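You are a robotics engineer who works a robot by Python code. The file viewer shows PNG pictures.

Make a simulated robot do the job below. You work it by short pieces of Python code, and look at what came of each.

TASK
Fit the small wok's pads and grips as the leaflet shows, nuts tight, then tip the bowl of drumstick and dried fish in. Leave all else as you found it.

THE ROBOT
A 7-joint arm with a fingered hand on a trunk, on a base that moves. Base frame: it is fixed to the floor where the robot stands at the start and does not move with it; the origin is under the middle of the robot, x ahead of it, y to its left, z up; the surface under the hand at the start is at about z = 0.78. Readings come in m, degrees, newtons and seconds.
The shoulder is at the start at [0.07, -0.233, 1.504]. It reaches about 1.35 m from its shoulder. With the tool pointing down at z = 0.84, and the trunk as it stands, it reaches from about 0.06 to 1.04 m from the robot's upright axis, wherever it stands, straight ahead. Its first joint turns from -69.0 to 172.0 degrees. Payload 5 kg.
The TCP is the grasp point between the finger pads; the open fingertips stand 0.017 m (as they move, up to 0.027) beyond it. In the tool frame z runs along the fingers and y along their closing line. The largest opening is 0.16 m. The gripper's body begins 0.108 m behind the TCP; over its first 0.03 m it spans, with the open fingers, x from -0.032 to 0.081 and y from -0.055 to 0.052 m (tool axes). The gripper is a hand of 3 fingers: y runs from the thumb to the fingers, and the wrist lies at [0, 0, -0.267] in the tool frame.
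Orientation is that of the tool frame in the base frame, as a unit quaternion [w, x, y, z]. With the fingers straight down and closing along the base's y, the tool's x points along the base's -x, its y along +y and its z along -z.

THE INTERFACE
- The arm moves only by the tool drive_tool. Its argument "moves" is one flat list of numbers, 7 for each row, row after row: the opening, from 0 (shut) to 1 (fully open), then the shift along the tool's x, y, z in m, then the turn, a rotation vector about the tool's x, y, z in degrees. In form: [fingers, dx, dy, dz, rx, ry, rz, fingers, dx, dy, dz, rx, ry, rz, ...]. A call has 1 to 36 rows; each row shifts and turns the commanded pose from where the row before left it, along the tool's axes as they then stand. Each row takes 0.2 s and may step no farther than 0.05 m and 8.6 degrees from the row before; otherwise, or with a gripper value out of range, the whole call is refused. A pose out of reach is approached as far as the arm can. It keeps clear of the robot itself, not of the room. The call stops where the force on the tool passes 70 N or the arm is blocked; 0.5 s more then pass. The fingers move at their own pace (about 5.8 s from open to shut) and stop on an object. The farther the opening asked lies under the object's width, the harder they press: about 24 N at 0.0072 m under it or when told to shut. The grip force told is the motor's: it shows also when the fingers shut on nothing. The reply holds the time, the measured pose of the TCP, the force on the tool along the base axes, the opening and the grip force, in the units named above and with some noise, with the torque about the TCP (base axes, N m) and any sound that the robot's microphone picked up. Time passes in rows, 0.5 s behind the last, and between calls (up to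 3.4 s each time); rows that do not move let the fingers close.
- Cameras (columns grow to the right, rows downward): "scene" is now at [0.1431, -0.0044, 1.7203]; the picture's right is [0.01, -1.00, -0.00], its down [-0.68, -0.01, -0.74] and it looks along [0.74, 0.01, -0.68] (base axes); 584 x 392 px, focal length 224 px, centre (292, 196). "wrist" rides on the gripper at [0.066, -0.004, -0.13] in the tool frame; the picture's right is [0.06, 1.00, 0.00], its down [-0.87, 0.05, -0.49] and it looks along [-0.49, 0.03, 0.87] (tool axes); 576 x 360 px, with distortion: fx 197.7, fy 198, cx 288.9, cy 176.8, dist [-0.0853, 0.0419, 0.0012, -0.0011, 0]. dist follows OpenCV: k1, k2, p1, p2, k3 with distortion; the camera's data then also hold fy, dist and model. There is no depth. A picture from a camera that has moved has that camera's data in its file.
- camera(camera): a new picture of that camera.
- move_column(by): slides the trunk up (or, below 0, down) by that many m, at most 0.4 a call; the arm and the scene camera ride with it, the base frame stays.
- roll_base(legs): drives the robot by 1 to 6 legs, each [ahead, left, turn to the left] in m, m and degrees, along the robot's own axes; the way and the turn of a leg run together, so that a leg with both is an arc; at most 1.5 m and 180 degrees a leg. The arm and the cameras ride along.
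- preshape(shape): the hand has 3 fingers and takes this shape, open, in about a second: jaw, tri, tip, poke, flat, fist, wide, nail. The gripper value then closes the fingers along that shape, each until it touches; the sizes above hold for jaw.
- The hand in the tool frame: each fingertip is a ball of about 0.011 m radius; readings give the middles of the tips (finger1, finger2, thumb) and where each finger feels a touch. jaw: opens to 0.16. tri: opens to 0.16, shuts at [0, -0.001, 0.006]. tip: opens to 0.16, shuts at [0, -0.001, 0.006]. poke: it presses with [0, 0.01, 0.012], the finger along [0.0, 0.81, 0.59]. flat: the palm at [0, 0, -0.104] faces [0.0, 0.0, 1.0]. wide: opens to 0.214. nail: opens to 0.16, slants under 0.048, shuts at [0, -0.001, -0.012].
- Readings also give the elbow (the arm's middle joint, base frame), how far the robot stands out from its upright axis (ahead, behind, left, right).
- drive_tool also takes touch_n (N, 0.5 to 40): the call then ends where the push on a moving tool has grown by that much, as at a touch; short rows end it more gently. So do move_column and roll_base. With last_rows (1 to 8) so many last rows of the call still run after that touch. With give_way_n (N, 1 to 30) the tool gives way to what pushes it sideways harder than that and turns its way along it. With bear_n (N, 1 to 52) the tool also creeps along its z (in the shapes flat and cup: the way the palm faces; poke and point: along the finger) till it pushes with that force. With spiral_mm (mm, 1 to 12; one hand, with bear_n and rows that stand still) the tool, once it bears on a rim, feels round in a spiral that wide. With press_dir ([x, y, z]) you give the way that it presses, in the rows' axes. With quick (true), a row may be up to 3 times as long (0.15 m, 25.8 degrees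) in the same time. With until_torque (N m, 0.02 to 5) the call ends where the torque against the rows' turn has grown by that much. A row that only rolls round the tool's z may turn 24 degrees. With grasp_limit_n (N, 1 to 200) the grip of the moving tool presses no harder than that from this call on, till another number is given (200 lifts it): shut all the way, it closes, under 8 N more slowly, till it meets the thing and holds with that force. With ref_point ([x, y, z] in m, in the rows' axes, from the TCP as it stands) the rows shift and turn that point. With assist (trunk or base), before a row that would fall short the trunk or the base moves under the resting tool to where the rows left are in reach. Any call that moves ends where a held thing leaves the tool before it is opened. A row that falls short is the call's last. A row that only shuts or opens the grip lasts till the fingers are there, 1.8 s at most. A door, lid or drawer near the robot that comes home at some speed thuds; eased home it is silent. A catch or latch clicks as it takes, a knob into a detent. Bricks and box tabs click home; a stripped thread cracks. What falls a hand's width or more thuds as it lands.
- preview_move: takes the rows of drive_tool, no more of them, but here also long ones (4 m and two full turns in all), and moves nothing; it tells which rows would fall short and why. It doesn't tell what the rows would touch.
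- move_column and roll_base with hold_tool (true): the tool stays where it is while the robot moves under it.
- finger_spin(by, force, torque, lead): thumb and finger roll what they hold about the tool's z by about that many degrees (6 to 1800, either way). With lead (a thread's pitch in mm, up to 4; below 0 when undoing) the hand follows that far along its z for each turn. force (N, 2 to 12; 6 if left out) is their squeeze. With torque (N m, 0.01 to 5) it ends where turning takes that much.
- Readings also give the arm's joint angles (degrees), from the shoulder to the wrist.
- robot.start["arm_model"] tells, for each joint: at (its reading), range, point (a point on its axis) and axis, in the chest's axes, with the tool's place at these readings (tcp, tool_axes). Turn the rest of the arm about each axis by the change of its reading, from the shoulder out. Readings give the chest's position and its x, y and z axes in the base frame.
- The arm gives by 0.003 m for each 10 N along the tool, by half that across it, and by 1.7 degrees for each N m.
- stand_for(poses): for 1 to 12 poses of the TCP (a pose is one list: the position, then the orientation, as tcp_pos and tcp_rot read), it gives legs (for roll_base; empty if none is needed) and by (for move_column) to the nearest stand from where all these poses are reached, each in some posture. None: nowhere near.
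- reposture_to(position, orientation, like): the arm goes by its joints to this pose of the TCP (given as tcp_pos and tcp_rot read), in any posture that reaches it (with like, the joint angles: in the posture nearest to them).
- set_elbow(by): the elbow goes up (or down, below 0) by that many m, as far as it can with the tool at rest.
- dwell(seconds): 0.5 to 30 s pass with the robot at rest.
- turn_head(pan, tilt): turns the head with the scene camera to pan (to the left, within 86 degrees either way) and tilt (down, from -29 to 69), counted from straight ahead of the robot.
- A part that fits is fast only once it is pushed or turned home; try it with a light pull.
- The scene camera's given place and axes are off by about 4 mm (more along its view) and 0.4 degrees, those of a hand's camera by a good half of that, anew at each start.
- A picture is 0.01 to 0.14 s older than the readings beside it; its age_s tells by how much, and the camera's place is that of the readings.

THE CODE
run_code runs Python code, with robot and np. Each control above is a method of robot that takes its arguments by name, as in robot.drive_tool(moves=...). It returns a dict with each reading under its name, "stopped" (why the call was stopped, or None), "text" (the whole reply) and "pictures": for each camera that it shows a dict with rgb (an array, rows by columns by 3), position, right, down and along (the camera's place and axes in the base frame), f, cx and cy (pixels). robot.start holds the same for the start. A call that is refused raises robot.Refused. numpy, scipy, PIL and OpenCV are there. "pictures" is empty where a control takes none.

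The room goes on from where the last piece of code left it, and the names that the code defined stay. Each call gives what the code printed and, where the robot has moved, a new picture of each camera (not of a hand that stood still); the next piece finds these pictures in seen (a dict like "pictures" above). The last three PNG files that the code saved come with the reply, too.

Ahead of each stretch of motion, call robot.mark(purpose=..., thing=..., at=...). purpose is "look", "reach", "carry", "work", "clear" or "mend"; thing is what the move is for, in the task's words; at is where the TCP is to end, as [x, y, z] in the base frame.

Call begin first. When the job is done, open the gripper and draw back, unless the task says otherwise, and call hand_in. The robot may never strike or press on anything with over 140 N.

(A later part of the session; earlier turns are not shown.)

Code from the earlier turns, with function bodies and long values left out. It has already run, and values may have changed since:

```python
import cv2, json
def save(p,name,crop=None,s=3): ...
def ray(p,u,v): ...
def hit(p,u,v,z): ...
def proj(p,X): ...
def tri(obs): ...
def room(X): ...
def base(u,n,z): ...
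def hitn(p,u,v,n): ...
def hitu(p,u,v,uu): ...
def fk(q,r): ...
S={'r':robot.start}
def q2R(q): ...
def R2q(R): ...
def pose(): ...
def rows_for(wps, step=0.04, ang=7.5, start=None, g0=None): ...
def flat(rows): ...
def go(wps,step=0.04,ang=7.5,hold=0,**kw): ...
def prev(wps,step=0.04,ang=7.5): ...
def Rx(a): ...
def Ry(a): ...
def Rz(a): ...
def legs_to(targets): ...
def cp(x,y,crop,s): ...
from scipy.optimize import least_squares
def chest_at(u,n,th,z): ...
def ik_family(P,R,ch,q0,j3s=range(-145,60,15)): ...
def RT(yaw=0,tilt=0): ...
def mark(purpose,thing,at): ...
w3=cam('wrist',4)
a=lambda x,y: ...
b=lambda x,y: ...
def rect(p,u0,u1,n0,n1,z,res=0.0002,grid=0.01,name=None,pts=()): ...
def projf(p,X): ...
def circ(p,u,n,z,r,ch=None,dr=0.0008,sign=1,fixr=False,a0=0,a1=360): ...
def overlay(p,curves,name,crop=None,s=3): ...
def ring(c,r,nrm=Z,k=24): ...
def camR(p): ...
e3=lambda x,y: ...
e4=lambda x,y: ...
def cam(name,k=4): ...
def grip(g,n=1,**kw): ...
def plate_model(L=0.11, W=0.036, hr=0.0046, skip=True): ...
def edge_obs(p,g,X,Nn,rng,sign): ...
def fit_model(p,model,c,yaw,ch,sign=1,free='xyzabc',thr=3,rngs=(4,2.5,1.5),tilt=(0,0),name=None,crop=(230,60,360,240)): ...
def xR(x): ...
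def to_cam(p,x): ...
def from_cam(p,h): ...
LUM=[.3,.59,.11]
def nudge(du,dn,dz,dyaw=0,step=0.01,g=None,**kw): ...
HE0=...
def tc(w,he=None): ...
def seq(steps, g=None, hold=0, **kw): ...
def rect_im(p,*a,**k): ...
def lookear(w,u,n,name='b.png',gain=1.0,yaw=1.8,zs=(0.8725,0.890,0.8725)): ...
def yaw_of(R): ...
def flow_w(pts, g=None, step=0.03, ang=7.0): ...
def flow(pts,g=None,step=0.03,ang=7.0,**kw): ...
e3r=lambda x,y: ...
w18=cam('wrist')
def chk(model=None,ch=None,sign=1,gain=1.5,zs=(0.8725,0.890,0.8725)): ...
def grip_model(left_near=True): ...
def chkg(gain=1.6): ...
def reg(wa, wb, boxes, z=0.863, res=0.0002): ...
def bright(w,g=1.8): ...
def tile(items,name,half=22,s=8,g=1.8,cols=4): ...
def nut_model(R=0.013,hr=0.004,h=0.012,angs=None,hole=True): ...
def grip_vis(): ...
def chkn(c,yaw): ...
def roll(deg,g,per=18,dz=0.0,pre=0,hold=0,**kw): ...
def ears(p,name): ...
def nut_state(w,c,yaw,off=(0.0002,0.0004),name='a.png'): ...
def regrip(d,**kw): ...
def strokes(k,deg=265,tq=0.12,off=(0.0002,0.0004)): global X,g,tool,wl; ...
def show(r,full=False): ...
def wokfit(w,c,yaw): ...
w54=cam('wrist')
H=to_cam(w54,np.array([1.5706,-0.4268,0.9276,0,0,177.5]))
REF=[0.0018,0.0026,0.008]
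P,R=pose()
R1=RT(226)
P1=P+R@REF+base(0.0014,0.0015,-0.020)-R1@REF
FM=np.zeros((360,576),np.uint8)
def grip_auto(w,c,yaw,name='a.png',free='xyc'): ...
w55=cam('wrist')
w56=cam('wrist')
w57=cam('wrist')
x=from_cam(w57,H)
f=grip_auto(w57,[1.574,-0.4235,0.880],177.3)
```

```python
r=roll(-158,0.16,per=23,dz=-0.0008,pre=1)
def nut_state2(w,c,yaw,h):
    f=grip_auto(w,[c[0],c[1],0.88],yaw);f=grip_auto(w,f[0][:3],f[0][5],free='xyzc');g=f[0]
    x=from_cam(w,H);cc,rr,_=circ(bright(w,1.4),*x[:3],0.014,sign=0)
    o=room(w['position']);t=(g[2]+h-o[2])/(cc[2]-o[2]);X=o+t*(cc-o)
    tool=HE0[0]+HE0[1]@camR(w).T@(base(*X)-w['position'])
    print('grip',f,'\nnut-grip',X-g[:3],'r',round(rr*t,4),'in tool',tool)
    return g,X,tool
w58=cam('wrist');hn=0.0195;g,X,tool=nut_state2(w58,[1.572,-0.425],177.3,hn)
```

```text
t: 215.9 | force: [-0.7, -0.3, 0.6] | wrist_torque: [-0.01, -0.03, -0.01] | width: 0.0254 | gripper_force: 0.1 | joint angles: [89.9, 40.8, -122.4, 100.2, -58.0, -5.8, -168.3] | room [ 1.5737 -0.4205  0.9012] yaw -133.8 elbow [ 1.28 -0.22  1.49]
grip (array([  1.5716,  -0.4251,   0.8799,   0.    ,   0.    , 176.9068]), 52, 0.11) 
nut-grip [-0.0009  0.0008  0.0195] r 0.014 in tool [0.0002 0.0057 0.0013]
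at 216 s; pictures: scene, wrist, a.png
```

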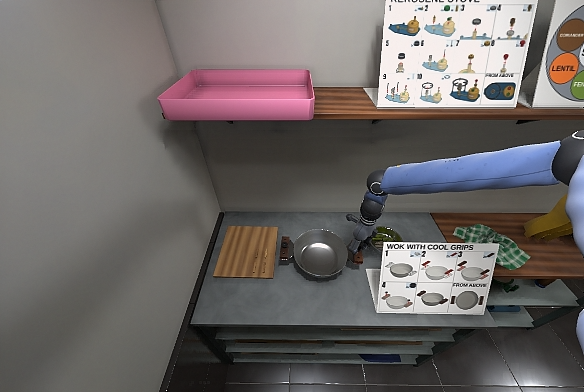

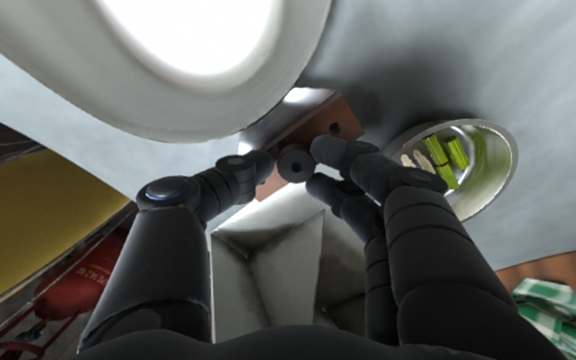

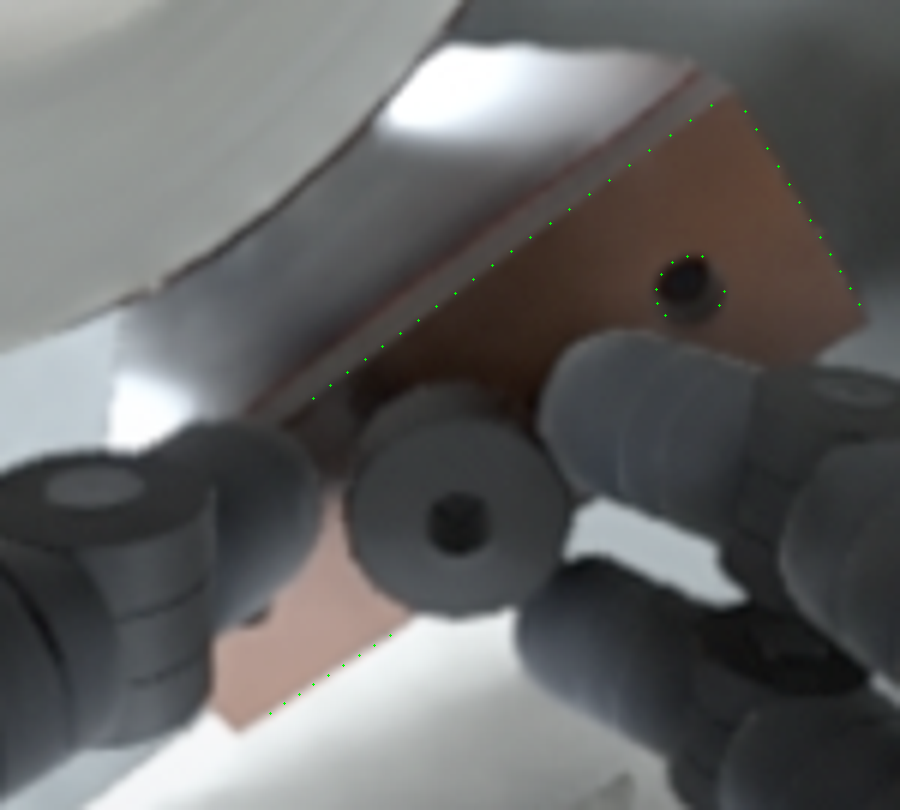

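```python
hn=0.0219;g,X,tool=nut_state2(w58,[1.572,-0.425],177.3,hn)
REF=[0.0006,0.0023,0.008];TGT=np.array([0.0010,0.0044,0.0005])
def strokes2(k,deg=158,tq=0.12):
    global g,X,tool,wl,hn
    for i in range(k):
        d=tool-TGT
        assert np.abs(d).max()<0.004,d
        regrip(d,grasp_limit_n=10)
        r=roll(deg,0.0,per=16,bear_n=1.5,until_torque=tq)
        if r['stopped']: print('STOP');return r
        roll(-deg,0.16,per=23,dz=-0.0007,pre=1)
        hn-=0.00125*deg/360
        wl=cam('wrist');g,X,tool=nut_state2(wl,g[:2],g[5],hn)
r=strokes2(5)
```

```text
grip (array([  1.5716,  -0.4251,   0.8799,   0.    ,   0.    , 176.9068]), 52, 0.11) 
nut-grip [0.0001 0.0001 0.0219] r 0.0137 in tool [ 0.0014  0.0055 -0.0011]
t: 217.4 | force: [1.0, 2.0, -0.2] | wrist_torque: [-0.02, -0.02, 0.0] | width: 0.0174 | gripper_force: 7.9 | touch: [[0.0093, 0.0133, 0.006], [-0.0088, 0.0121, 0.0066], [-0.0014, -0.0115, 0.0057]] | joint angles: [90.0, 40.8, -122.3, 100.2, -58.1, -5.7, -168.0] | room [ 1.574  -0.4216  0.9021] yaw -134.3 elbow [ 1.28 -0.22  1.49]
t: 220.1 | force: [2.0, -0.7, 2.2] | wrist_torque: [-0.02, -0.01, 0.04] | width: 0.0172 | gripper_force: 10.0 | touch: [[0.0115, 0.0114, 0.0065], [-0.0093, 0.0114, 0.0058], [-0.0009, -0.0104, 0.0046]] | joint angles: [75.3, 44.9, -99.0, 98.0, -71.8, -13.5, -16.2] | room [ 1.5725 -0.4261  0.9006] yaw 68.1 elbow [ 1.25 -0.18  1.4 ]
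t: 222.8 | force: [-0.6, -0.6, -0.6] | wrist_torque: [-0.01, 0.01, -0.02] | width: 0.0256 | gripper_force: 0.0 | joint angles: [88.2, 41.8, -119.0, 100.1, -60.3, -6.6, -169.3] | room [ 1.574  -0.4232  0.9021] yaw -133.8 elbow [ 1.27 -0.21  1.48]
grip (array([  1.5702,  -0.425 ,   0.8784,   0.    ,   0.    , 176.763 ]), 46, 0.11) 
nut-grip [0.0001 0.0003 0.0214] r 0.0135 in tool [-0.0007  0.0031  0.0013]
t: 223.9 | force: [-0.1, 1.4, -0.4] | wrist_torque: [-0.05, 0.01, 0.02] | width: 0.0175 | gripper_force: 6.8 | touch: [[0.0089, 0.0147, 0.0065], [-0.0065, 0.0144, 0.0061], [0.0021, -0.0114, 0.0054]] | joint angles: [88.0, 41.9, -119.0, 100.2, -60.3, -6.8, -169.0] | room [ 1.5733 -0.4214  0.8999] yaw -134.2 elbow [ 1.27 -0.21  1.48]
t: 226.6 | force: [2.2, -0.4, 3.5] | wrist_torque: [0.0, -0.03, 0.03] | width: 0.0188 | gripper_force: 10.2 | touch: [[0.0086, 0.0154, 0.0074], [-0.0078, 0.0116, 0.0055], [0.0016, -0.0109, 0.0046]] | joint angles: [73.7, 45.1, -96.7, 98.0, -73.2, -14.2, -16.3] | room [ 1.5712 -0.4257  0.8991] yaw 67.8 elbow [ 1.25 -0.18  1.39]
t: 229.2 | force: [0.9, -0.2, -0.5] | wrist_torque: [0.01, 0.01, 0.01] | width: 0.0262 | gripper_force: 0.0 | joint angles: [85.4, 42.7, -115.1, 99.7, -62.4, -8.1, -170.3] | room [ 1.573  -0.4221  0.8988] yaw -134.0 elbow [ 1.26 -0.21  1.47]
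grip (array([  1.5691,  -0.4237,   0.878 ,   0.    ,   0.    , 175.8466]), 47, 0.04) 
nut-grip [ 0.0021 -0.0009  0.0208] r 0.0158 in tool [ 0.0002  0.0031 -0.    ]
t: 230.5 | force: [0.2, 0.8, -0.4] | wrist_torque: [-0.01, -0.02, 0.03] | width: 0.0194 | gripper_force: 9.0 | touch: [[0.0112, 0.0119, 0.0049], [-0.0102, 0.0122, 0.0065], [0.0004, -0.0098, 0.0043]] | joint angles: [85.3, 42.9, -115.1, 99.9, -62.4, -8.2, -170.0] | room [ 1.5717 -0.4197  0.8984] yaw -134.3 elbow [ 1.27 -0.2   1.46]
t: 233.2 | force: [-2.7, -0.8, 1.2] | wrist_torque: [0.01, 0.02, 0.03] | width: 0.018 | gripper_force: 10.4 | touch: [[0.0102, 0.012, 0.0058], [-0.0104, 0.0122, 0.0061], [-0.0002, -0.0098, 0.0034]] | joint angles: [71.6, 45.2, -93.7, 97.5, -74.9, -15.2, -16.8] | room [ 1.5714 -0.424   0.8977] yaw 67.4 elbow [ 1.25 -0.17  1.38]
t: 236.0 | force: [-0.2, 0.7, -0.6] | wrist_torque: [-0.01, -0.03, -0.02] | width: 0.0249 | gripper_force: 0.2 | joint angles: [82.9, 43.4, -111.4, 99.5, -64.7, -9.6, -171.3] | room [ 1.5745 -0.4194  0.8973] yaw -133.8 elbow [ 1.26 -0.2   1.45]
grip (array([  1.57  ,  -0.4212,   0.878 ,   0.    ,   0.    , 175.6899]), 52, 0.11) 
nut-grip [ 0.0012 -0.0017  0.0203] r 0.0155 in tool [ 0.0005  0.0053 -0.0006]
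t: 237.5 | force: [0.5, 1.8, -0.2] | wrist_torque: [-0.02, -0.02, -0.06] | width: 0.0184 | gripper_force: 7.9 | touch: [[0.0093, 0.0129, 0.0054], [-0.0083, 0.0128, 0.0057], [-0.0024, -0.0118, 0.0053]] | joint angles: [82.9, 43.5, -111.4, 99.5, -64.8, -9.5, -171.2] | room [ 1.5719 -0.4185  0.8989] yaw -133.9 elbow [ 1.26 -0.2   1.45]
t: 240.1 | force: [-3.0, -1.6, 1.7] | wrist_torque: [0.03, 0.01, 0.04] | width: 0.0183 | gripper_force: 10.1 | touch: [[0.0108, 0.0129, 0.0069], [-0.0093, 0.013, 0.0049], [-0.0012, -0.0112, 0.0034]] | joint angles: [69.6, 45.3, -90.8, 97.3, -76.2, -16.3, -17.8] | room [ 1.5705 -0.424   0.8978] yaw 67.9 elbow [ 1.25 -0.17  1.37]
t: 243.3 | force: [-0.5, 0.3, -0.2] | wrist_torque: [-0.02, 0.02, 0.02] | width: 0.0239 | gripper_force: 0.1 | joint angles: [81.3, 44.0, -109.0, 99.5, -65.9, -10.6, -172.1] | room [ 1.5726 -0.4206  0.8983] yaw -133.7 elbow [ 1.26 -0.19  1.44]
grip (array([  1.57  ,  -0.4221,   0.8782,   0.    ,   0.    , 175.8352]), 47, 0.09) 
nut-grip [ 0.0016 -0.0011  0.0197] r 0.0154 in tool [ 0.0016  0.004  -0.0003]
t: 244.6 | force: [0.0, -0.6, 0.4] | wrist_torque: [0.02, -0.01, 0.03] | width: 0.0165 | gripper_force: 7.2 | touch: [[0.0093, 0.0138, 0.006], [-0.0106, 0.013, 0.0069], [0.001, -0.0108, 0.0051]] | joint angles: [81.3, 43.9, -108.9, 99.5, -66.1, -10.5, -171.8] | room [ 1.5723 -0.4198  0.8988] yaw -133.8 elbow [ 1.26 -0.2   1.44]
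t: 247.4 | force: [-4.6, 1.3, 1.7] | wrist_torque: [0.06, 0.05, 0.06] | width: 0.0167 | gripper_force: 9.9 | touch: [[0.0094, 0.0124, 0.0065], [-0.0083, 0.0145, 0.0074], [0.0022, -0.011, 0.0048]] | joint angles: [68.3, 45.3, -88.9, 97.2, -77.1, -17.1, -17.9] | room [ 1.5702 -0.4241  0.8975] yaw 67.6 elbow [ 1.25 -0.17  1.36]
t: 251.2 | force: [-0.9, -0.1, -0.2] | wrist_torque: [0.0, 0.0, -0.01] | width: 0.0246 | gripper_force: 0.1 | joint angles: [81.1, 43.8, -108.7, 99.2, -66.4, -10.6, -171.8] | room [ 1.5734 -0.4199  0.8969] yaw -133.9 elbow [ 1.25 -0.2   1.44]
grip (array([  1.5709,  -0.4234,   0.8777,   0.    ,   0.    , 175.8554]), 47, 0.11) 
nut-grip [ 0.0013 -0.0012  0.0192] r 0.0157 in tool [ 0.0009  0.0043 -0.0002]
at 251 s; pictures: scene, wrist, a.png
```

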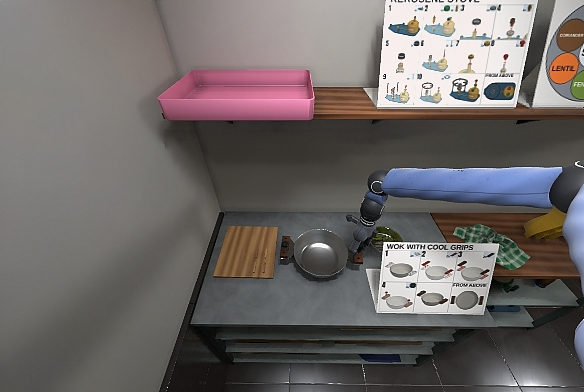

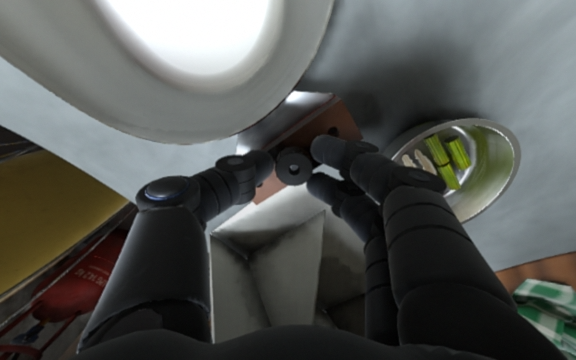

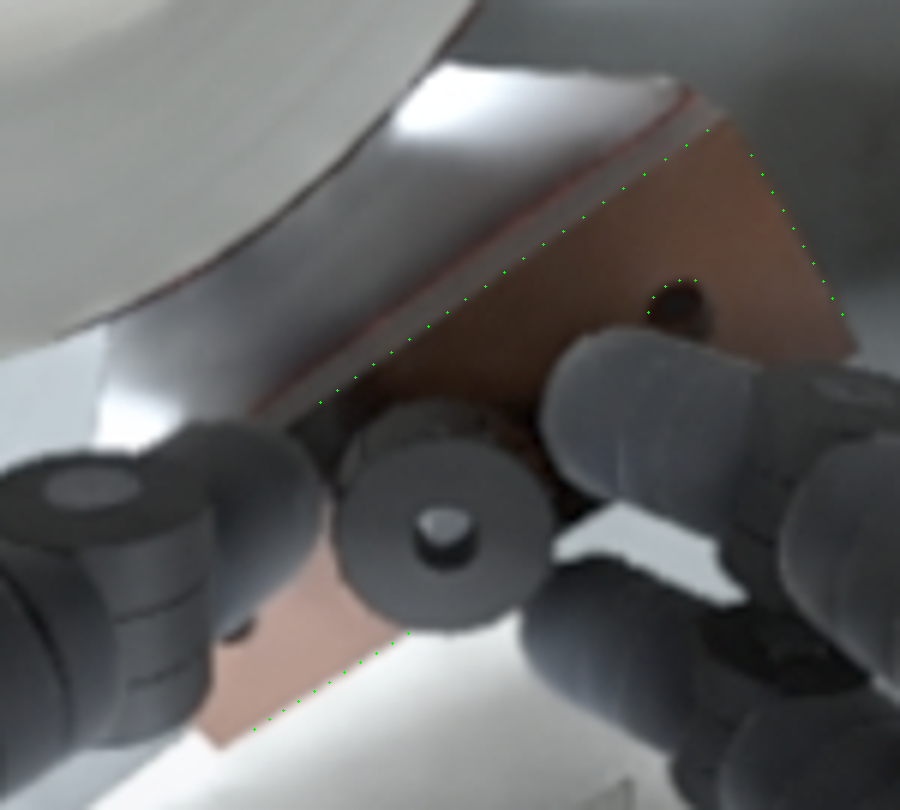

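```python
def nut_state2(w,c,yaw,h):
    f=grip_auto(w,[c[0],c[1],0.879],yaw);f=grip_auto(w,f[0][:3],f[0][5],free='xyzc');g=f[0]
    X=g[:3]+[0,0,h]
    cc,rr,_=circ(bright(w,1.4),*X,0.0138,sign=0,fixr=True)
    tool=HE0[0]+HE0[1]@camR(w).T@(base(*X)-w['position'])
    print('grip',f,'\nnut-grip',cc-g[:3],'in tool',tool)
    return g,X,tool
g,X,tool=nut_state2(wl,g[:2],g[5],hn)
TGT=np.array([0.0008,0.0044,0.0005])
r=strokes2(4)
```

```text
grip (array([  1.5708,  -0.4235,   0.8777,   0.    ,   0.    , 175.8528]), 48, 0.11) 
nut-grip [-0.0002  0.0007  0.0192] in tool [-0.0008  0.0043 -0.0002]
t: 252.6 | force: [-0.4, 0.9, -0.7] | wrist_torque: [-0.03, -0.02, 0.02] | width: 0.0153 | gripper_force: 10.1 | touch: [[0.0113, 0.0117, 0.0076], [-0.01, 0.0112, 0.0058], [0.0004, -0.0111, 0.0058]] | joint angles: [81.1, 44.0, -108.6, 99.4, -66.4, -10.6, -171.6] | room [ 1.573  -0.4179  0.8985] yaw -134.0 elbow [ 1.26 -0.19  1.44]
t: 255.3 | force: [0.7, 0.2, 1.2] | wrist_torque: [0.02, 0.04, 0.0] | width: 0.0154 | gripper_force: 9.8 | touch: [[0.0104, 0.0116, 0.0073], [-0.0108, 0.0118, 0.0064], [0.0006, -0.011, 0.005]] | joint angles: [68.2, 45.4, -88.8, 97.2, -77.2, -16.9, -18.1] | room [ 1.5707 -0.422   0.8983] yaw 67.9 elbow [ 1.24 -0.17  1.36]
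t: 258.3 | force: [0.6, -0.4, 0.1] | wrist_torque: [-0.04, -0.04, 0.0] | width: 0.0242 | gripper_force: 0.0 | joint angles: [81.1, 44.0, -108.8, 99.4, -66.1, -10.6, -172.0] | room [ 1.5718 -0.4179  0.8976] yaw -133.8 elbow [ 1.26 -0.19  1.44]
grip (array([  1.5713,  -0.4214,   0.8784,   0.    ,   0.    , 175.9008]), 50, 0.09) 
nut-grip [-0.0001  0.0008  0.0186] in tool [0.0005 0.0048 0.0004]
t: 259.4 | force: [-0.3, 1.4, 0.7] | wrist_torque: [-0.01, -0.01, -0.01] | width: 0.0157 | gripper_force: 7.1 | touch: [[0.0109, 0.0132, 0.0073], [-0.0074, 0.0113, 0.0059], [0.0007, -0.012, 0.0057]] | joint angles: [81.0, 44.1, -108.7, 99.4, -66.1, -10.6, -171.8] | room [ 1.5719 -0.4171  0.8985] yaw -134.2 elbow [ 1.25 -0.19  1.44]
t: 262.1 | force: [2.7, -0.6, 0.8] | wrist_torque: [-0.02, 0.0, 0.0] | width: 0.0151 | gripper_force: 9.8 | touch: [[0.0103, 0.013, 0.0068], [-0.0094, 0.0111, 0.0066], [0.0001, -0.0114, 0.0053]] | joint angles: [68.1, 45.5, -88.8, 97.2, -76.9, -17.2, -18.3] | room [ 1.5716 -0.4237  0.8973] yaw 67.8 elbow [ 1.25 -0.16  1.36]
t: 265.2 | force: [-4.3, -0.3, 0.7] | wrist_torque: [-0.05, 0.1, -0.18] | width: 0.0271 | gripper_force: 0.1 | touch: [[0.0208, 0.0256, 0.0194], -, [-0.0023, -0.0241, 0.0142]] | joint angles: [81.0, 43.9, -108.8, 99.1, -66.3, -10.7, -171.8] | room [ 1.5707 -0.4196  0.897 ] yaw -134.0 elbow [ 1.26 -0.2   1.44]
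grip (array([  1.572 ,  -0.4189,   0.8804,   0.    ,   0.    , 173.7888]), 18, 0.27) 
nut-grip [-0.0092  0.009   0.0181] in tool [-0.0003  0.0003 -0.0009]
Traceback (most recent call last):
  File "code76", line 11, in <module>
    r=strokes2(4)
  File "code75", line 8, in strokes2
    assert np.abs(d).max()<0.004,d
           ^^^^^^^^^^^^^^^^^^^^^
AssertionError: [-0.0011 -0.0041 -0.0014]
at 265 s; pictures: scene, wrist, a.png
```

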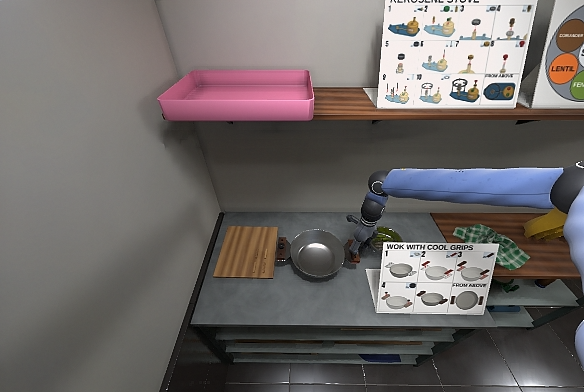

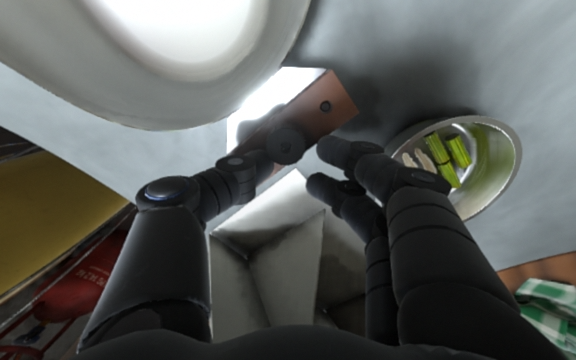

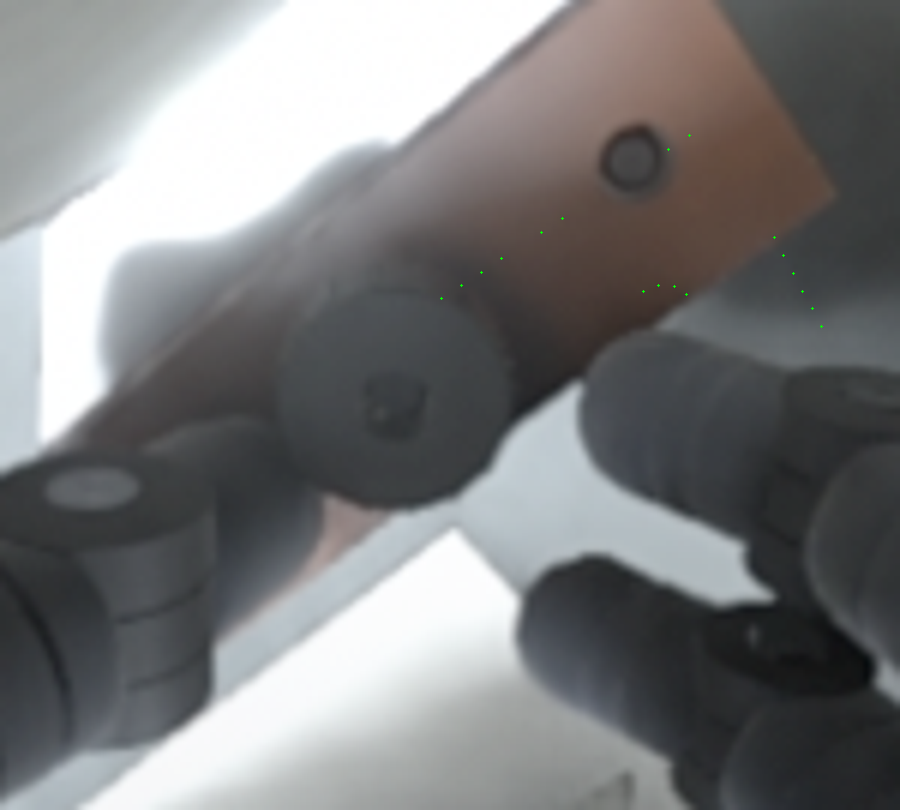

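```python
P,R=pose();mark("mend","nut",P+[0,0,0.005])
r=seq([(0,0,0.005,0,0.0015)],g=0.19)
w59=cam('wrist');p6=cam('scene')
rect(bright(w59,1.4),1.55,1.63,-0.50,-0.36,0.879,res=0.00013,name='b.png')
ears(p6,'c.png')
```

```text
t: 266.5 | force: [-0.1, -1.3, -0.6] | wrist_torque: [0.0, 0.0, 0.04] | width: 0.0307 | gripper_force: 0.1 | joint angles: [81.2, 44.2, -108.5, 99.5, -66.3, -10.5, -171.7] | room [ 1.5728 -0.419   0.901 ] yaw -134.0 elbow [ 1.26 -0.19  1.44]
at 267 s; pictures: scene, wrist, b.png, c.png
```

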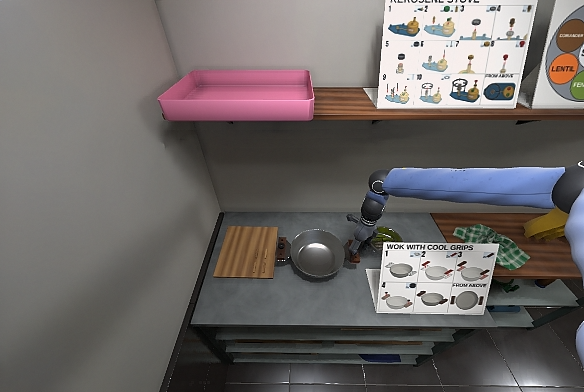

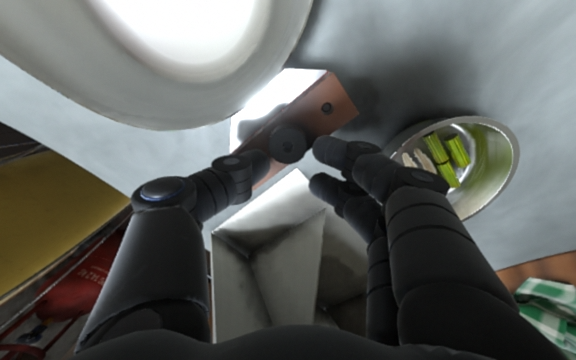

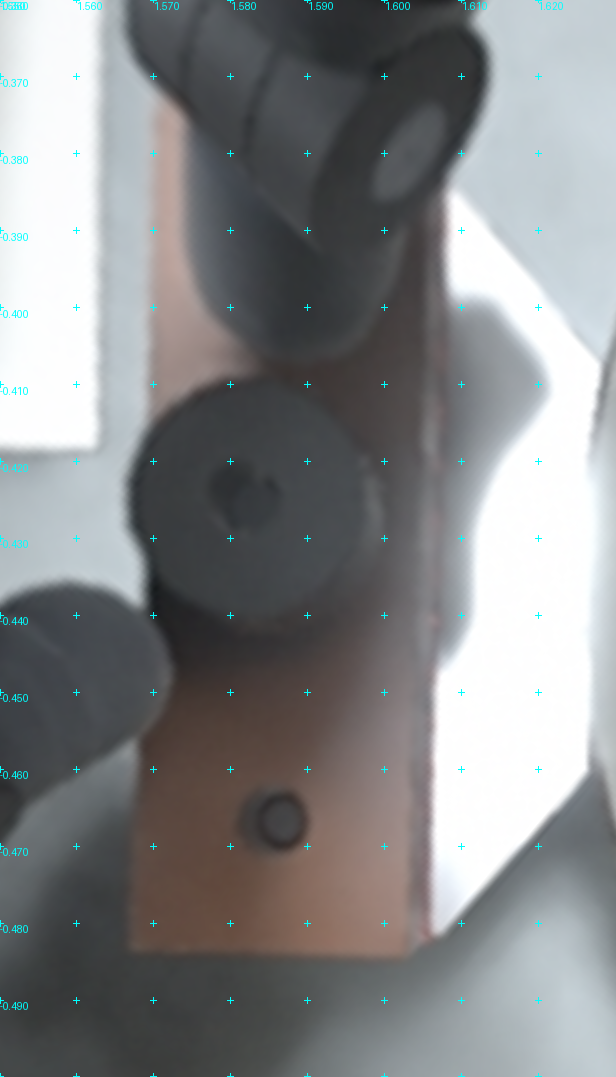

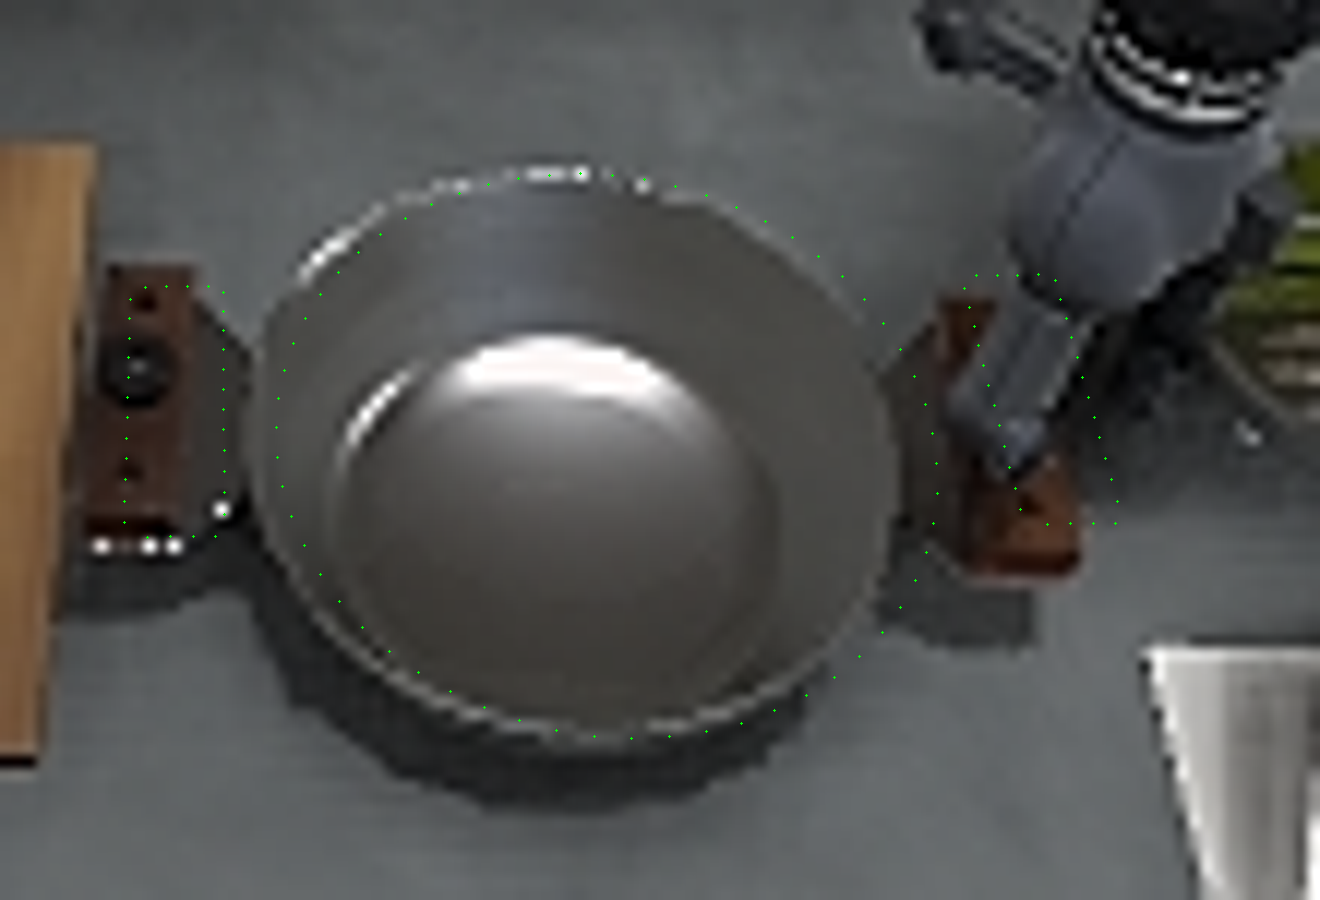

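```python
FM0=FM.copy();cv2.circle(FM,(287,142),24,1,-1)
g,X,tool=nut_state2(w59,[1.587,-0.4287],177.7,hn);FM=FM0
d=tool-TGT;print(d)
P,R=pose()
r=go([(P+R@[d[0]*0.35,d[1]*0.6,0],None,0.22,0.004),(P+R@[d[0],d[1],0],None,0.22,0.004)])
wl=cam('wrist');g,X,tool=nut_state2(wl,g[:2],g[5],hn)
```

```text
grip (array([  1.5866,  -0.4288,   0.8795,   0.    ,   0.    , 178.2075]), 60, 0.12) 
nut-grip [ 0.0004 -0.0005  0.0181] in tool [ 0.015  -0.0018  0.0024]
[ 0.0142 -0.0062  0.0019]
t: 267.8 | force: [0.0, 0.5, 0.5] | wrist_torque: [0.0, -0.04, -0.03] | width: 0.0352 | gripper_force: 0.1 | joint angles: [81.1, 42.8, -108.2, 98.8, -66.7, -10.3, -170.9] | room [ 1.5867 -0.4249  0.9027] yaw -134.2 elbow [ 1.26 -0.2   1.44]
grip (array([  1.5875,  -0.4276,   0.8865,   0.    ,   0.    , 178.6165]), 52, 0.11) 
nut-grip [ 0.0017 -0.0031  0.0181] in tool [ 0.0015  0.0021 -0.0025]
at 268 s; pictures: scene, wrist, a.png
```

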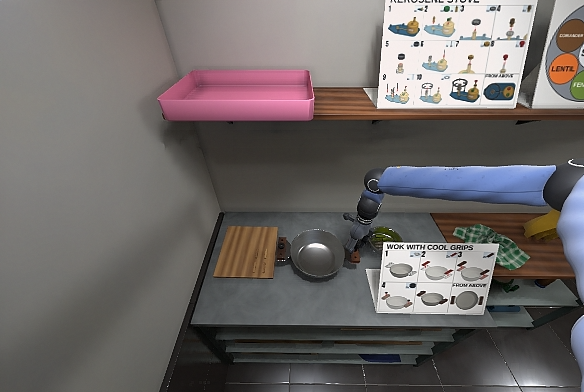

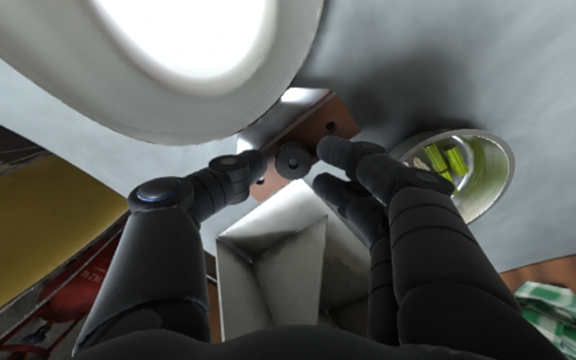

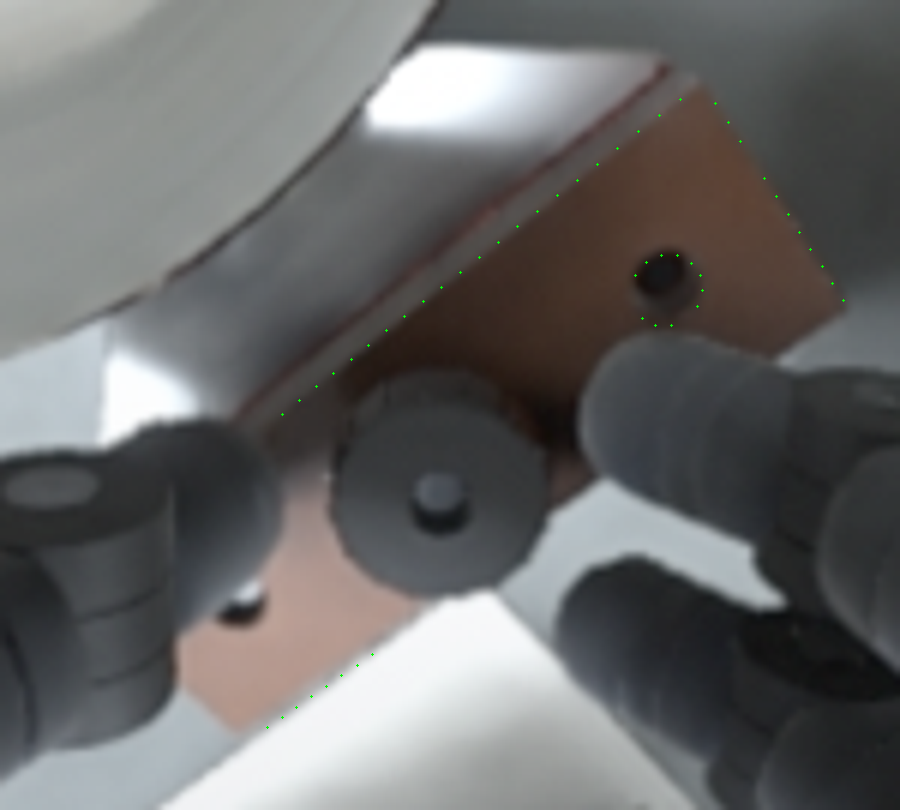

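```python
def nut_tool(w,h):
    q=tc(w);X=hit(q,293.5,164,0.8795+h)
    best=None
    for dv in (-4,0,4):
        X=room(hit(q,293.5,163+dv,0.8795+h))
        c=circ(bright(q,1.4),*X,0.0042,sign=1,fixr=True)
        if best is None or c[2]>best[2]: best=c
    c2=circ(bright(q,1.4),*best[0],0.0138,sign=0,fixr=True)
    t=w['R'].T@(base(*c2[0])-w['P']);print('nut',best[0],c2[0],'tool',t);return t
def strokes3(k,deg=158,tq=0.12):
    global tool,wl,hn
    for i in range(k):
        d=tool-TGT;d[2]=np.clip(pose()[0][2]-0.8983,0.0015,0.0045)
        assert np.abs(d[:2]).max()<0.004,d
        regrip(d,grasp_limit_n=10)
        r=roll(deg,0.0,per=16,dz=0.0004,until_torque=tq)
        if r['stopped']: print('STOP');return r
        r=robot.drive_tool(moves=flat([[0.17,0,0,0,0,0,0],[0.17,0,0,-0.0035,0,0,0]]+[[0.17,0,0,0,0,0,-deg/7]]*7),ref_point=REF);S['g']=0.17;show(r)
        hn-=0.00125*deg/360
        wl=cam('wrist');tool=nut_tool(wl,hn)
tool=nut_tool(wl,hn)
mark("work","nut",base(1.587,-0.426,0.898))
r=strokes3(2)
save(bright(wl,1.5),'a.png',crop=(230,85,370,215),s=6)
```

```text
nut [ 1.5837 -0.4271  0.8976] [ 1.5848 -0.4277  0.8976] tool [0.0006 0.0034 0.0051]
t: 269.7 | force: [-0.3, 1.9, -0.4] | wrist_torque: [0.04, -0.01, 0.03] | width: 0.0171 | gripper_force: 7.6 | touch: [[0.0086, 0.0155, 0.0056], [-0.0065, 0.0123, 0.0062], [0.0018, -0.0112, 0.0055]] | joint angles: [80.7, 42.7, -108.3, 98.7, -66.3, -10.6, -171.0] | room [ 1.5866 -0.4225  0.8965] yaw -134.2 elbow [ 1.27 -0.2   1.44]
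t: 272.2 | force: [-0.3, -0.2, 0.2] | wrist_torque: [0.01, 0.06, 0.07] | width: 0.0175 | gripper_force: 6.7 | touch: [[0.0102, 0.0156, 0.0074], [-0.008, 0.0115, 0.0059], [0.0018, -0.0102, 0.004]] | joint angles: [73.8, 43.6, -97.2, 97.2, -72.9, -14.3, -15.8] | room [ 1.5845 -0.4301  0.8955] yaw 68.0 elbow [ 1.26 -0.18  1.39]
t: 275.3 | force: [-1.2, 0.4, -0.2] | wrist_torque: [-0.01, 0.0, 0.01] | width: 0.0262 | gripper_force: 0.0 | joint angles: [85.9, 41.3, -115.7, 99.5, -62.2, -7.8, -169.2] | room [ 1.5873 -0.4234  0.9016] yaw -133.9 elbow [ 1.28 -0.22  1.47]
nut [ 1.5784 -0.4223  0.897 ] [ 1.5825 -0.4248  0.897 ] tool [-0.0025  0.0043  0.0046]
t: 276.8 | force: [0.1, -0.5, -0.6] | wrist_torque: [-0.03, -0.01, -0.04] | width: 0.0163 | gripper_force: 7.9 | touch: [[0.0096, 0.0137, 0.0068], [-0.0094, 0.0116, 0.0059], [-0.0002, -0.0094, 0.0051]] | joint angles: [85.6, 41.6, -115.8, 99.6, -61.9, -8.1, -169.1] | room [ 1.5845 -0.4214  0.8981] yaw -134.3 elbow [ 1.27 -0.21  1.46]
t: 279.3 | force: [1.9, 0.6, 0.6] | wrist_torque: [0.01, 0.02, 0.09] | width: 0.0171 | gripper_force: 9.9 | touch: [[0.01, 0.0129, 0.0059], [-0.0097, 0.0122, 0.0063], [0.0011, -0.0096, 0.0049]] | joint angles: [73.4, 44.2, -96.6, 97.6, -73.0, -14.2, -15.9] | room [ 1.5822 -0.4251  0.8967] yaw 67.8 elbow [ 1.25 -0.18  1.39]
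t: 282.2 | force: [-0.4, 0.1, 0.3] | wrist_torque: [0.01, 0.01, -0.01] | width: 0.0261 | gripper_force: 0.0 | joint angles: [86.1, 41.7, -116.2, 99.9, -61.7, -7.9, -169.0] | room [ 1.5845 -0.4221  0.9014] yaw -134.2 elbow [ 1.27 -0.21  1.47]
nut [ 1.582  -0.4235  0.8965] [ 1.5824 -0.4238  0.8965] tool [-0.0004  0.0027  0.0049]
at 282 s; pictures: scene, wrist, a.png
```

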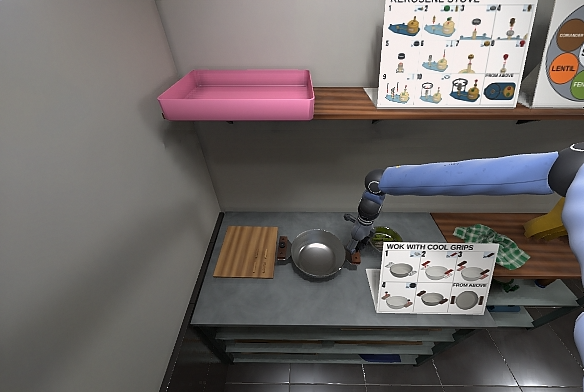

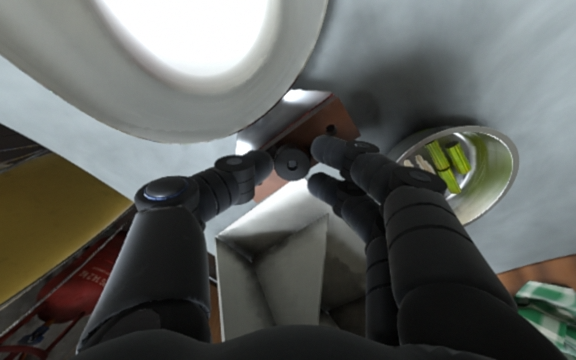

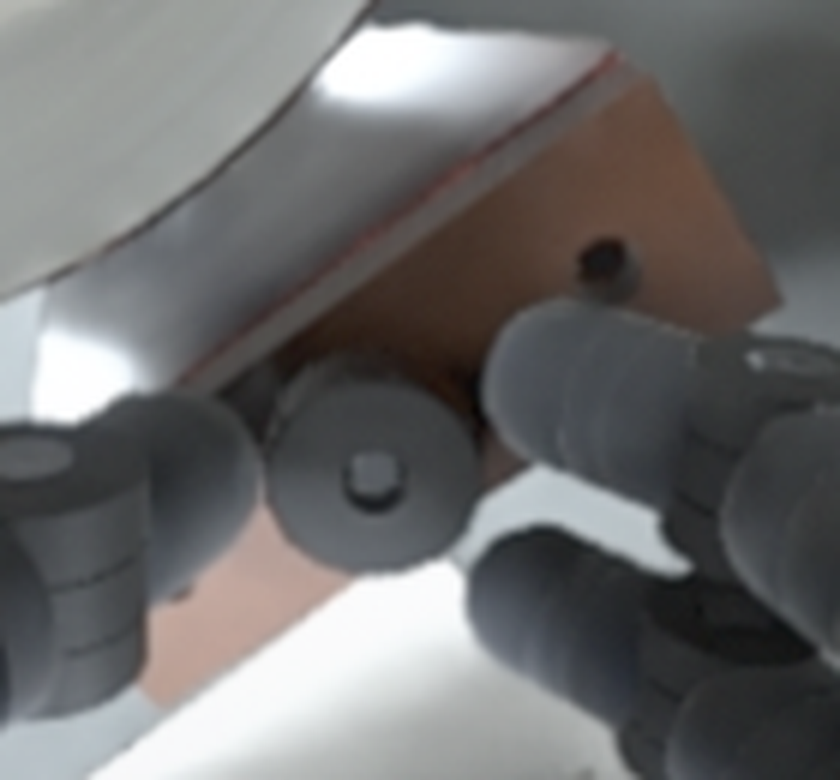

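```python
d=tool-TGT;d[2]=0.0033
regrip(d,grasp_limit_n=12)
r=roll(150,0.0,per=8,dz=0.0003,pre=1,until_torque=0.14)
wl=cam('wrist');save(bright(wl,1.5),'a.png',crop=(230,85,370,215),s=6);print(r['fingertips'])
```

```text
t: 283.5 | force: [0.4, -0.8, 0.4] | wrist_torque: [-0.02, 0.0, -0.02] | width: 0.018 | gripper_force: 9.2 | touch: [[0.0102, 0.0133, 0.0056], [-0.0089, 0.0129, 0.0056], [-0.0016, -0.0105, 0.0047]] | joint angles: [85.8, 41.7, -116.2, 100.0, -61.5, -8.1, -168.9] | room [ 1.585  -0.4191  0.8968] yaw -134.2 elbow [ 1.27 -0.21  1.47]
t: 285.3 | force: [-0.6, -0.2, 0.2] | wrist_torque: [-0.01, -0.02, 0.11] | width: 0.0166 | gripper_force: 11.8 | touch: [[0.0113, 0.0126, 0.0059], [-0.01, 0.0121, 0.0058], [0.0, -0.0104, 0.0051]] | joint angles: [82.9, 42.3, -111.5, 99.4, -64.7, -9.5, -138.2] | stopped in row 6: the torque grew by the amount asked; the commanded pose is now the measured one | room [ 1.5863 -0.42    0.8967] yaw -165.9 elbow [ 1.27 -0.2   1.45]
[[0.0151, 0.0193, 0.0067], [-0.0151, 0.0188, 0.0062], [0.0001, -0.0191, 0.0039]]
at 285 s; pictures: scene, wrist, a.png
```

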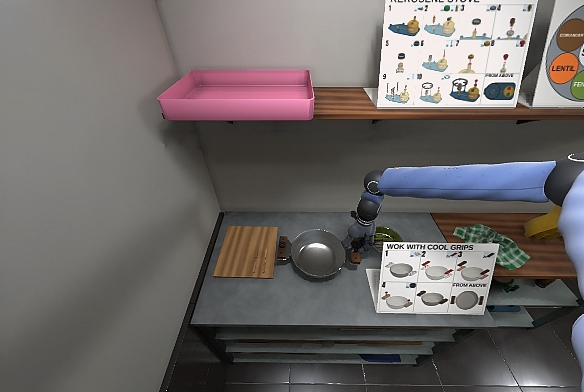

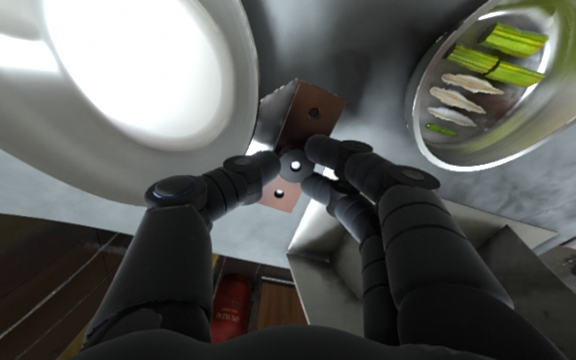

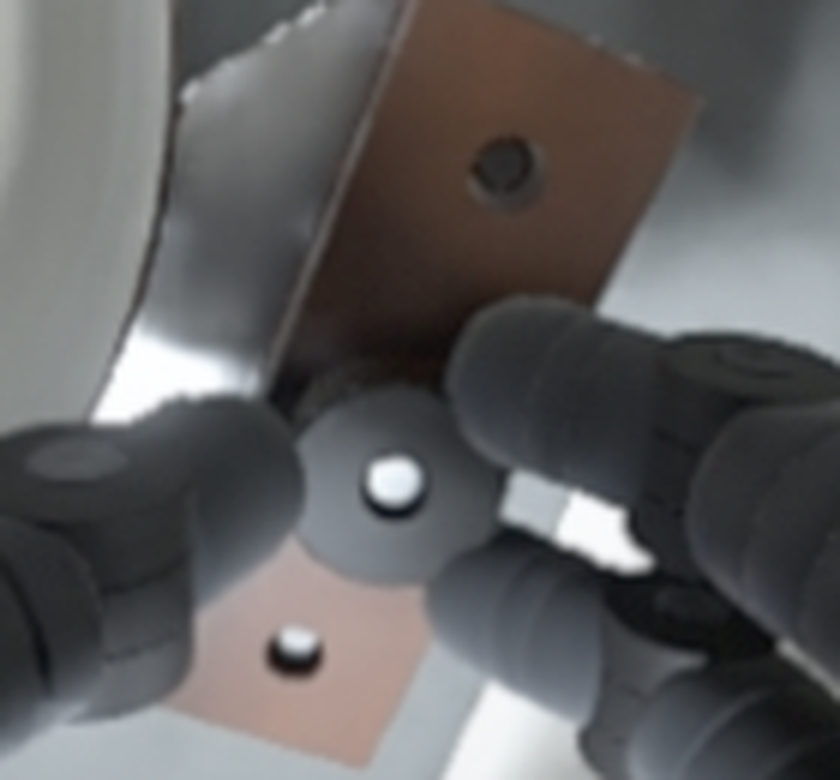

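```python
r=roll(75,0.0,per=3,pre=2,hold=3,grasp_limit_n=22,until_torque=0.42)
w60=cam('wrist');save(bright(w60,1.5),'a.png',crop=(230,75,370,215),s=6);print(r['fingertips'])
```

```text
t: 293.0 | force: [-1.5, 1.9, 0.1] | wrist_torque: [0.0, 0.03, 0.47] | width: 0.0163 | gripper_force: 21.8 | touch: [[0.0096, 0.0119, 0.0062], [-0.0104, 0.0139, 0.0062], [0.0021, -0.0103, 0.0037]] | joint angles: [78.8, 43.0, -105.3, 98.4, -68.7, -11.3, -90.7] | stopped in row 20: the torque grew by the amount asked; the commanded pose is now the measured one | room [ 1.5861 -0.4212  0.897 ] yaw 145.1 elbow [ 1.26 -0.2   1.42]
[[0.0155, 0.0181, 0.0061], [-0.0151, 0.0188, 0.0062], [0.0, -0.0194, 0.0044]]
at 293 s; pictures: scene, wrist, a.png
```

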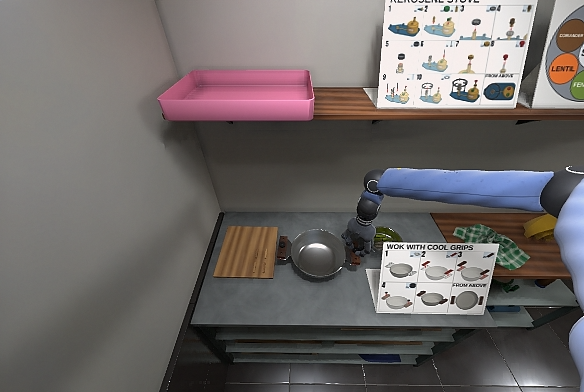

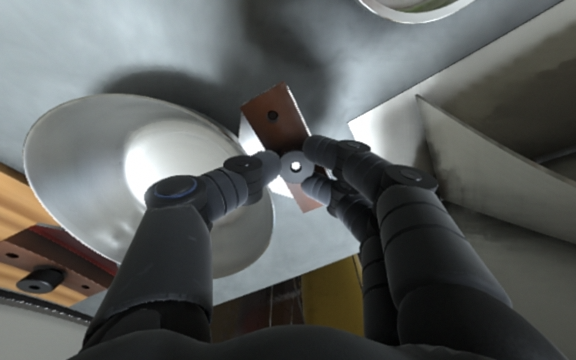

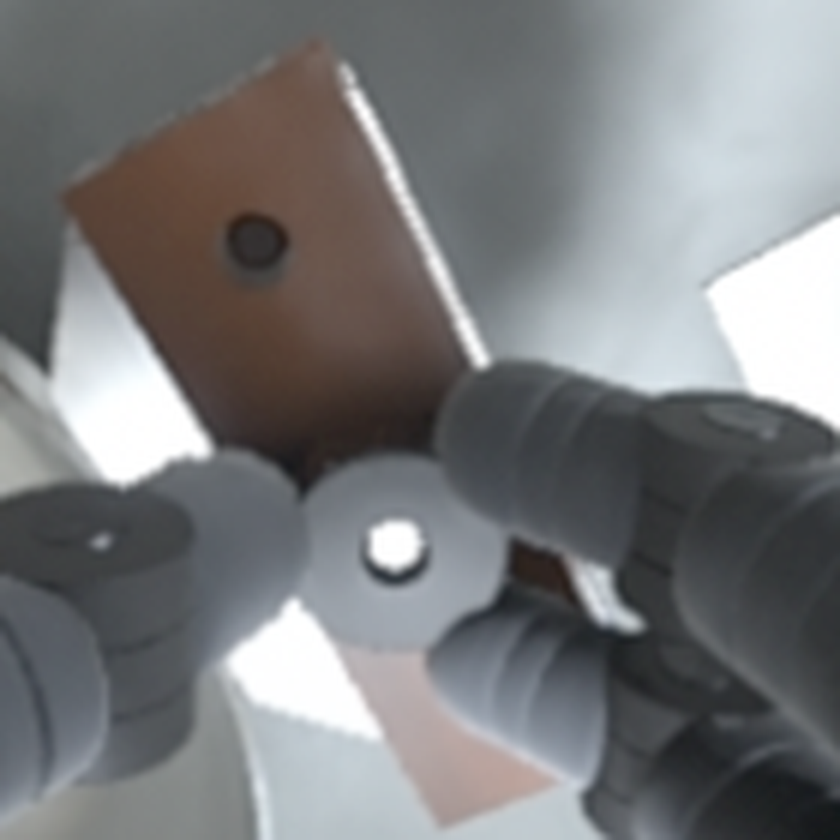

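```python
r=roll(12,0.0,per=2,hold=2,until_torque=0.17)
w61=cam('wrist');print(r['fingertips'])
print(grip_auto(w60,[1.584,-0.422,0.8795],176.5),grip_auto(w61,[1.584,-0.422,0.8795],176))
# bowl rim from earlier pictures
def rim_model(R,k=72):
    t=np.linspace(0,2*np.pi,k,endpoint=False);d=np.stack([np.cos(t),np.sin(t),0*t],1);return R*d,d
o18=[cp(x,y,(20,70),7) for x,y in [(140,430),(165,330),(250,245),(380,203),(520,195),(700,238),(850,315),(1000,440),(1100,580),(1155,720),(175,570),(270,715),(400,845),(560,950),(750,1012)]]
o3=[cp(x,y,(100,10),3.3) for x,y in [(67,295),(85,272),(130,268),(200,285),(280,325),(333,378),(320,405),(280,415),(200,402),(120,362),(80,325)]]
def f(x): return [np.hypot(*(room(hit(w,*q,x[2]))[:2]-x[:2]))-x[3] for w,qs in ((w3,o3),(w18,o18)) for q in qs]
s=least_squares(f,[1.4,-0.53,0.84,0.08]);print(s.x,np.round(s.fun*1000,1));BW=s.x
C=[ring(base(*BW[:3]),BW[3],k=60)]
overlay(w55,C,'b.png',crop=(370,90,540,230),s=7)
overlay(wl,C,'c.png',crop=(390,0,576,190),s=6)
```

```text
t: 295.3 | force: [-3.7, -1.0, 2.2] | mean force: [-3.32, -0.83, 1.07] | wrist_torque: [0.07, 0.1, 0.24] | width: 0.0164 | gripper_force: 22.2 | touch: [[0.0088, 0.011, 0.0066], [-0.0099, 0.0158, 0.0059], [-0.003, -0.0096, 0.0039]] | joint angles: [77.7, 43.3, -103.5, 98.1, -69.5, -11.9, -78.7] | room [ 1.5853 -0.4229  0.8957] yaw 132.4 elbow [ 1.26 -0.19  1.41]
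[[0.0159, 0.0146, 0.0059], [-0.0151, 0.0208, 0.0064], [-0.001, -0.0184, 0.0037]]
(array([  1.5832,  -0.419 ,   0.8795,   0.    ,   0.    , 177.7866]), 42, 0.41) (array([  1.5841,  -0.4214,   0.8795,   0.    ,   0.    , 174.8626]), 32, 0.21)
[ 1.4034 -0.5251  0.8227  0.0828] [-1.3  1.9  1.9 -2.1 -5.7 -0.4 -0.8 -0.8 -2.5 -6.6 -5.2  1.2  0.8  0.5  0.2  1.   1.1  0.9  1.   0.9  2.   1.4  1.7  3.2  4.1  1.5]
at 295 s; pictures: scene, wrist, a.png, b.png, c.png
```

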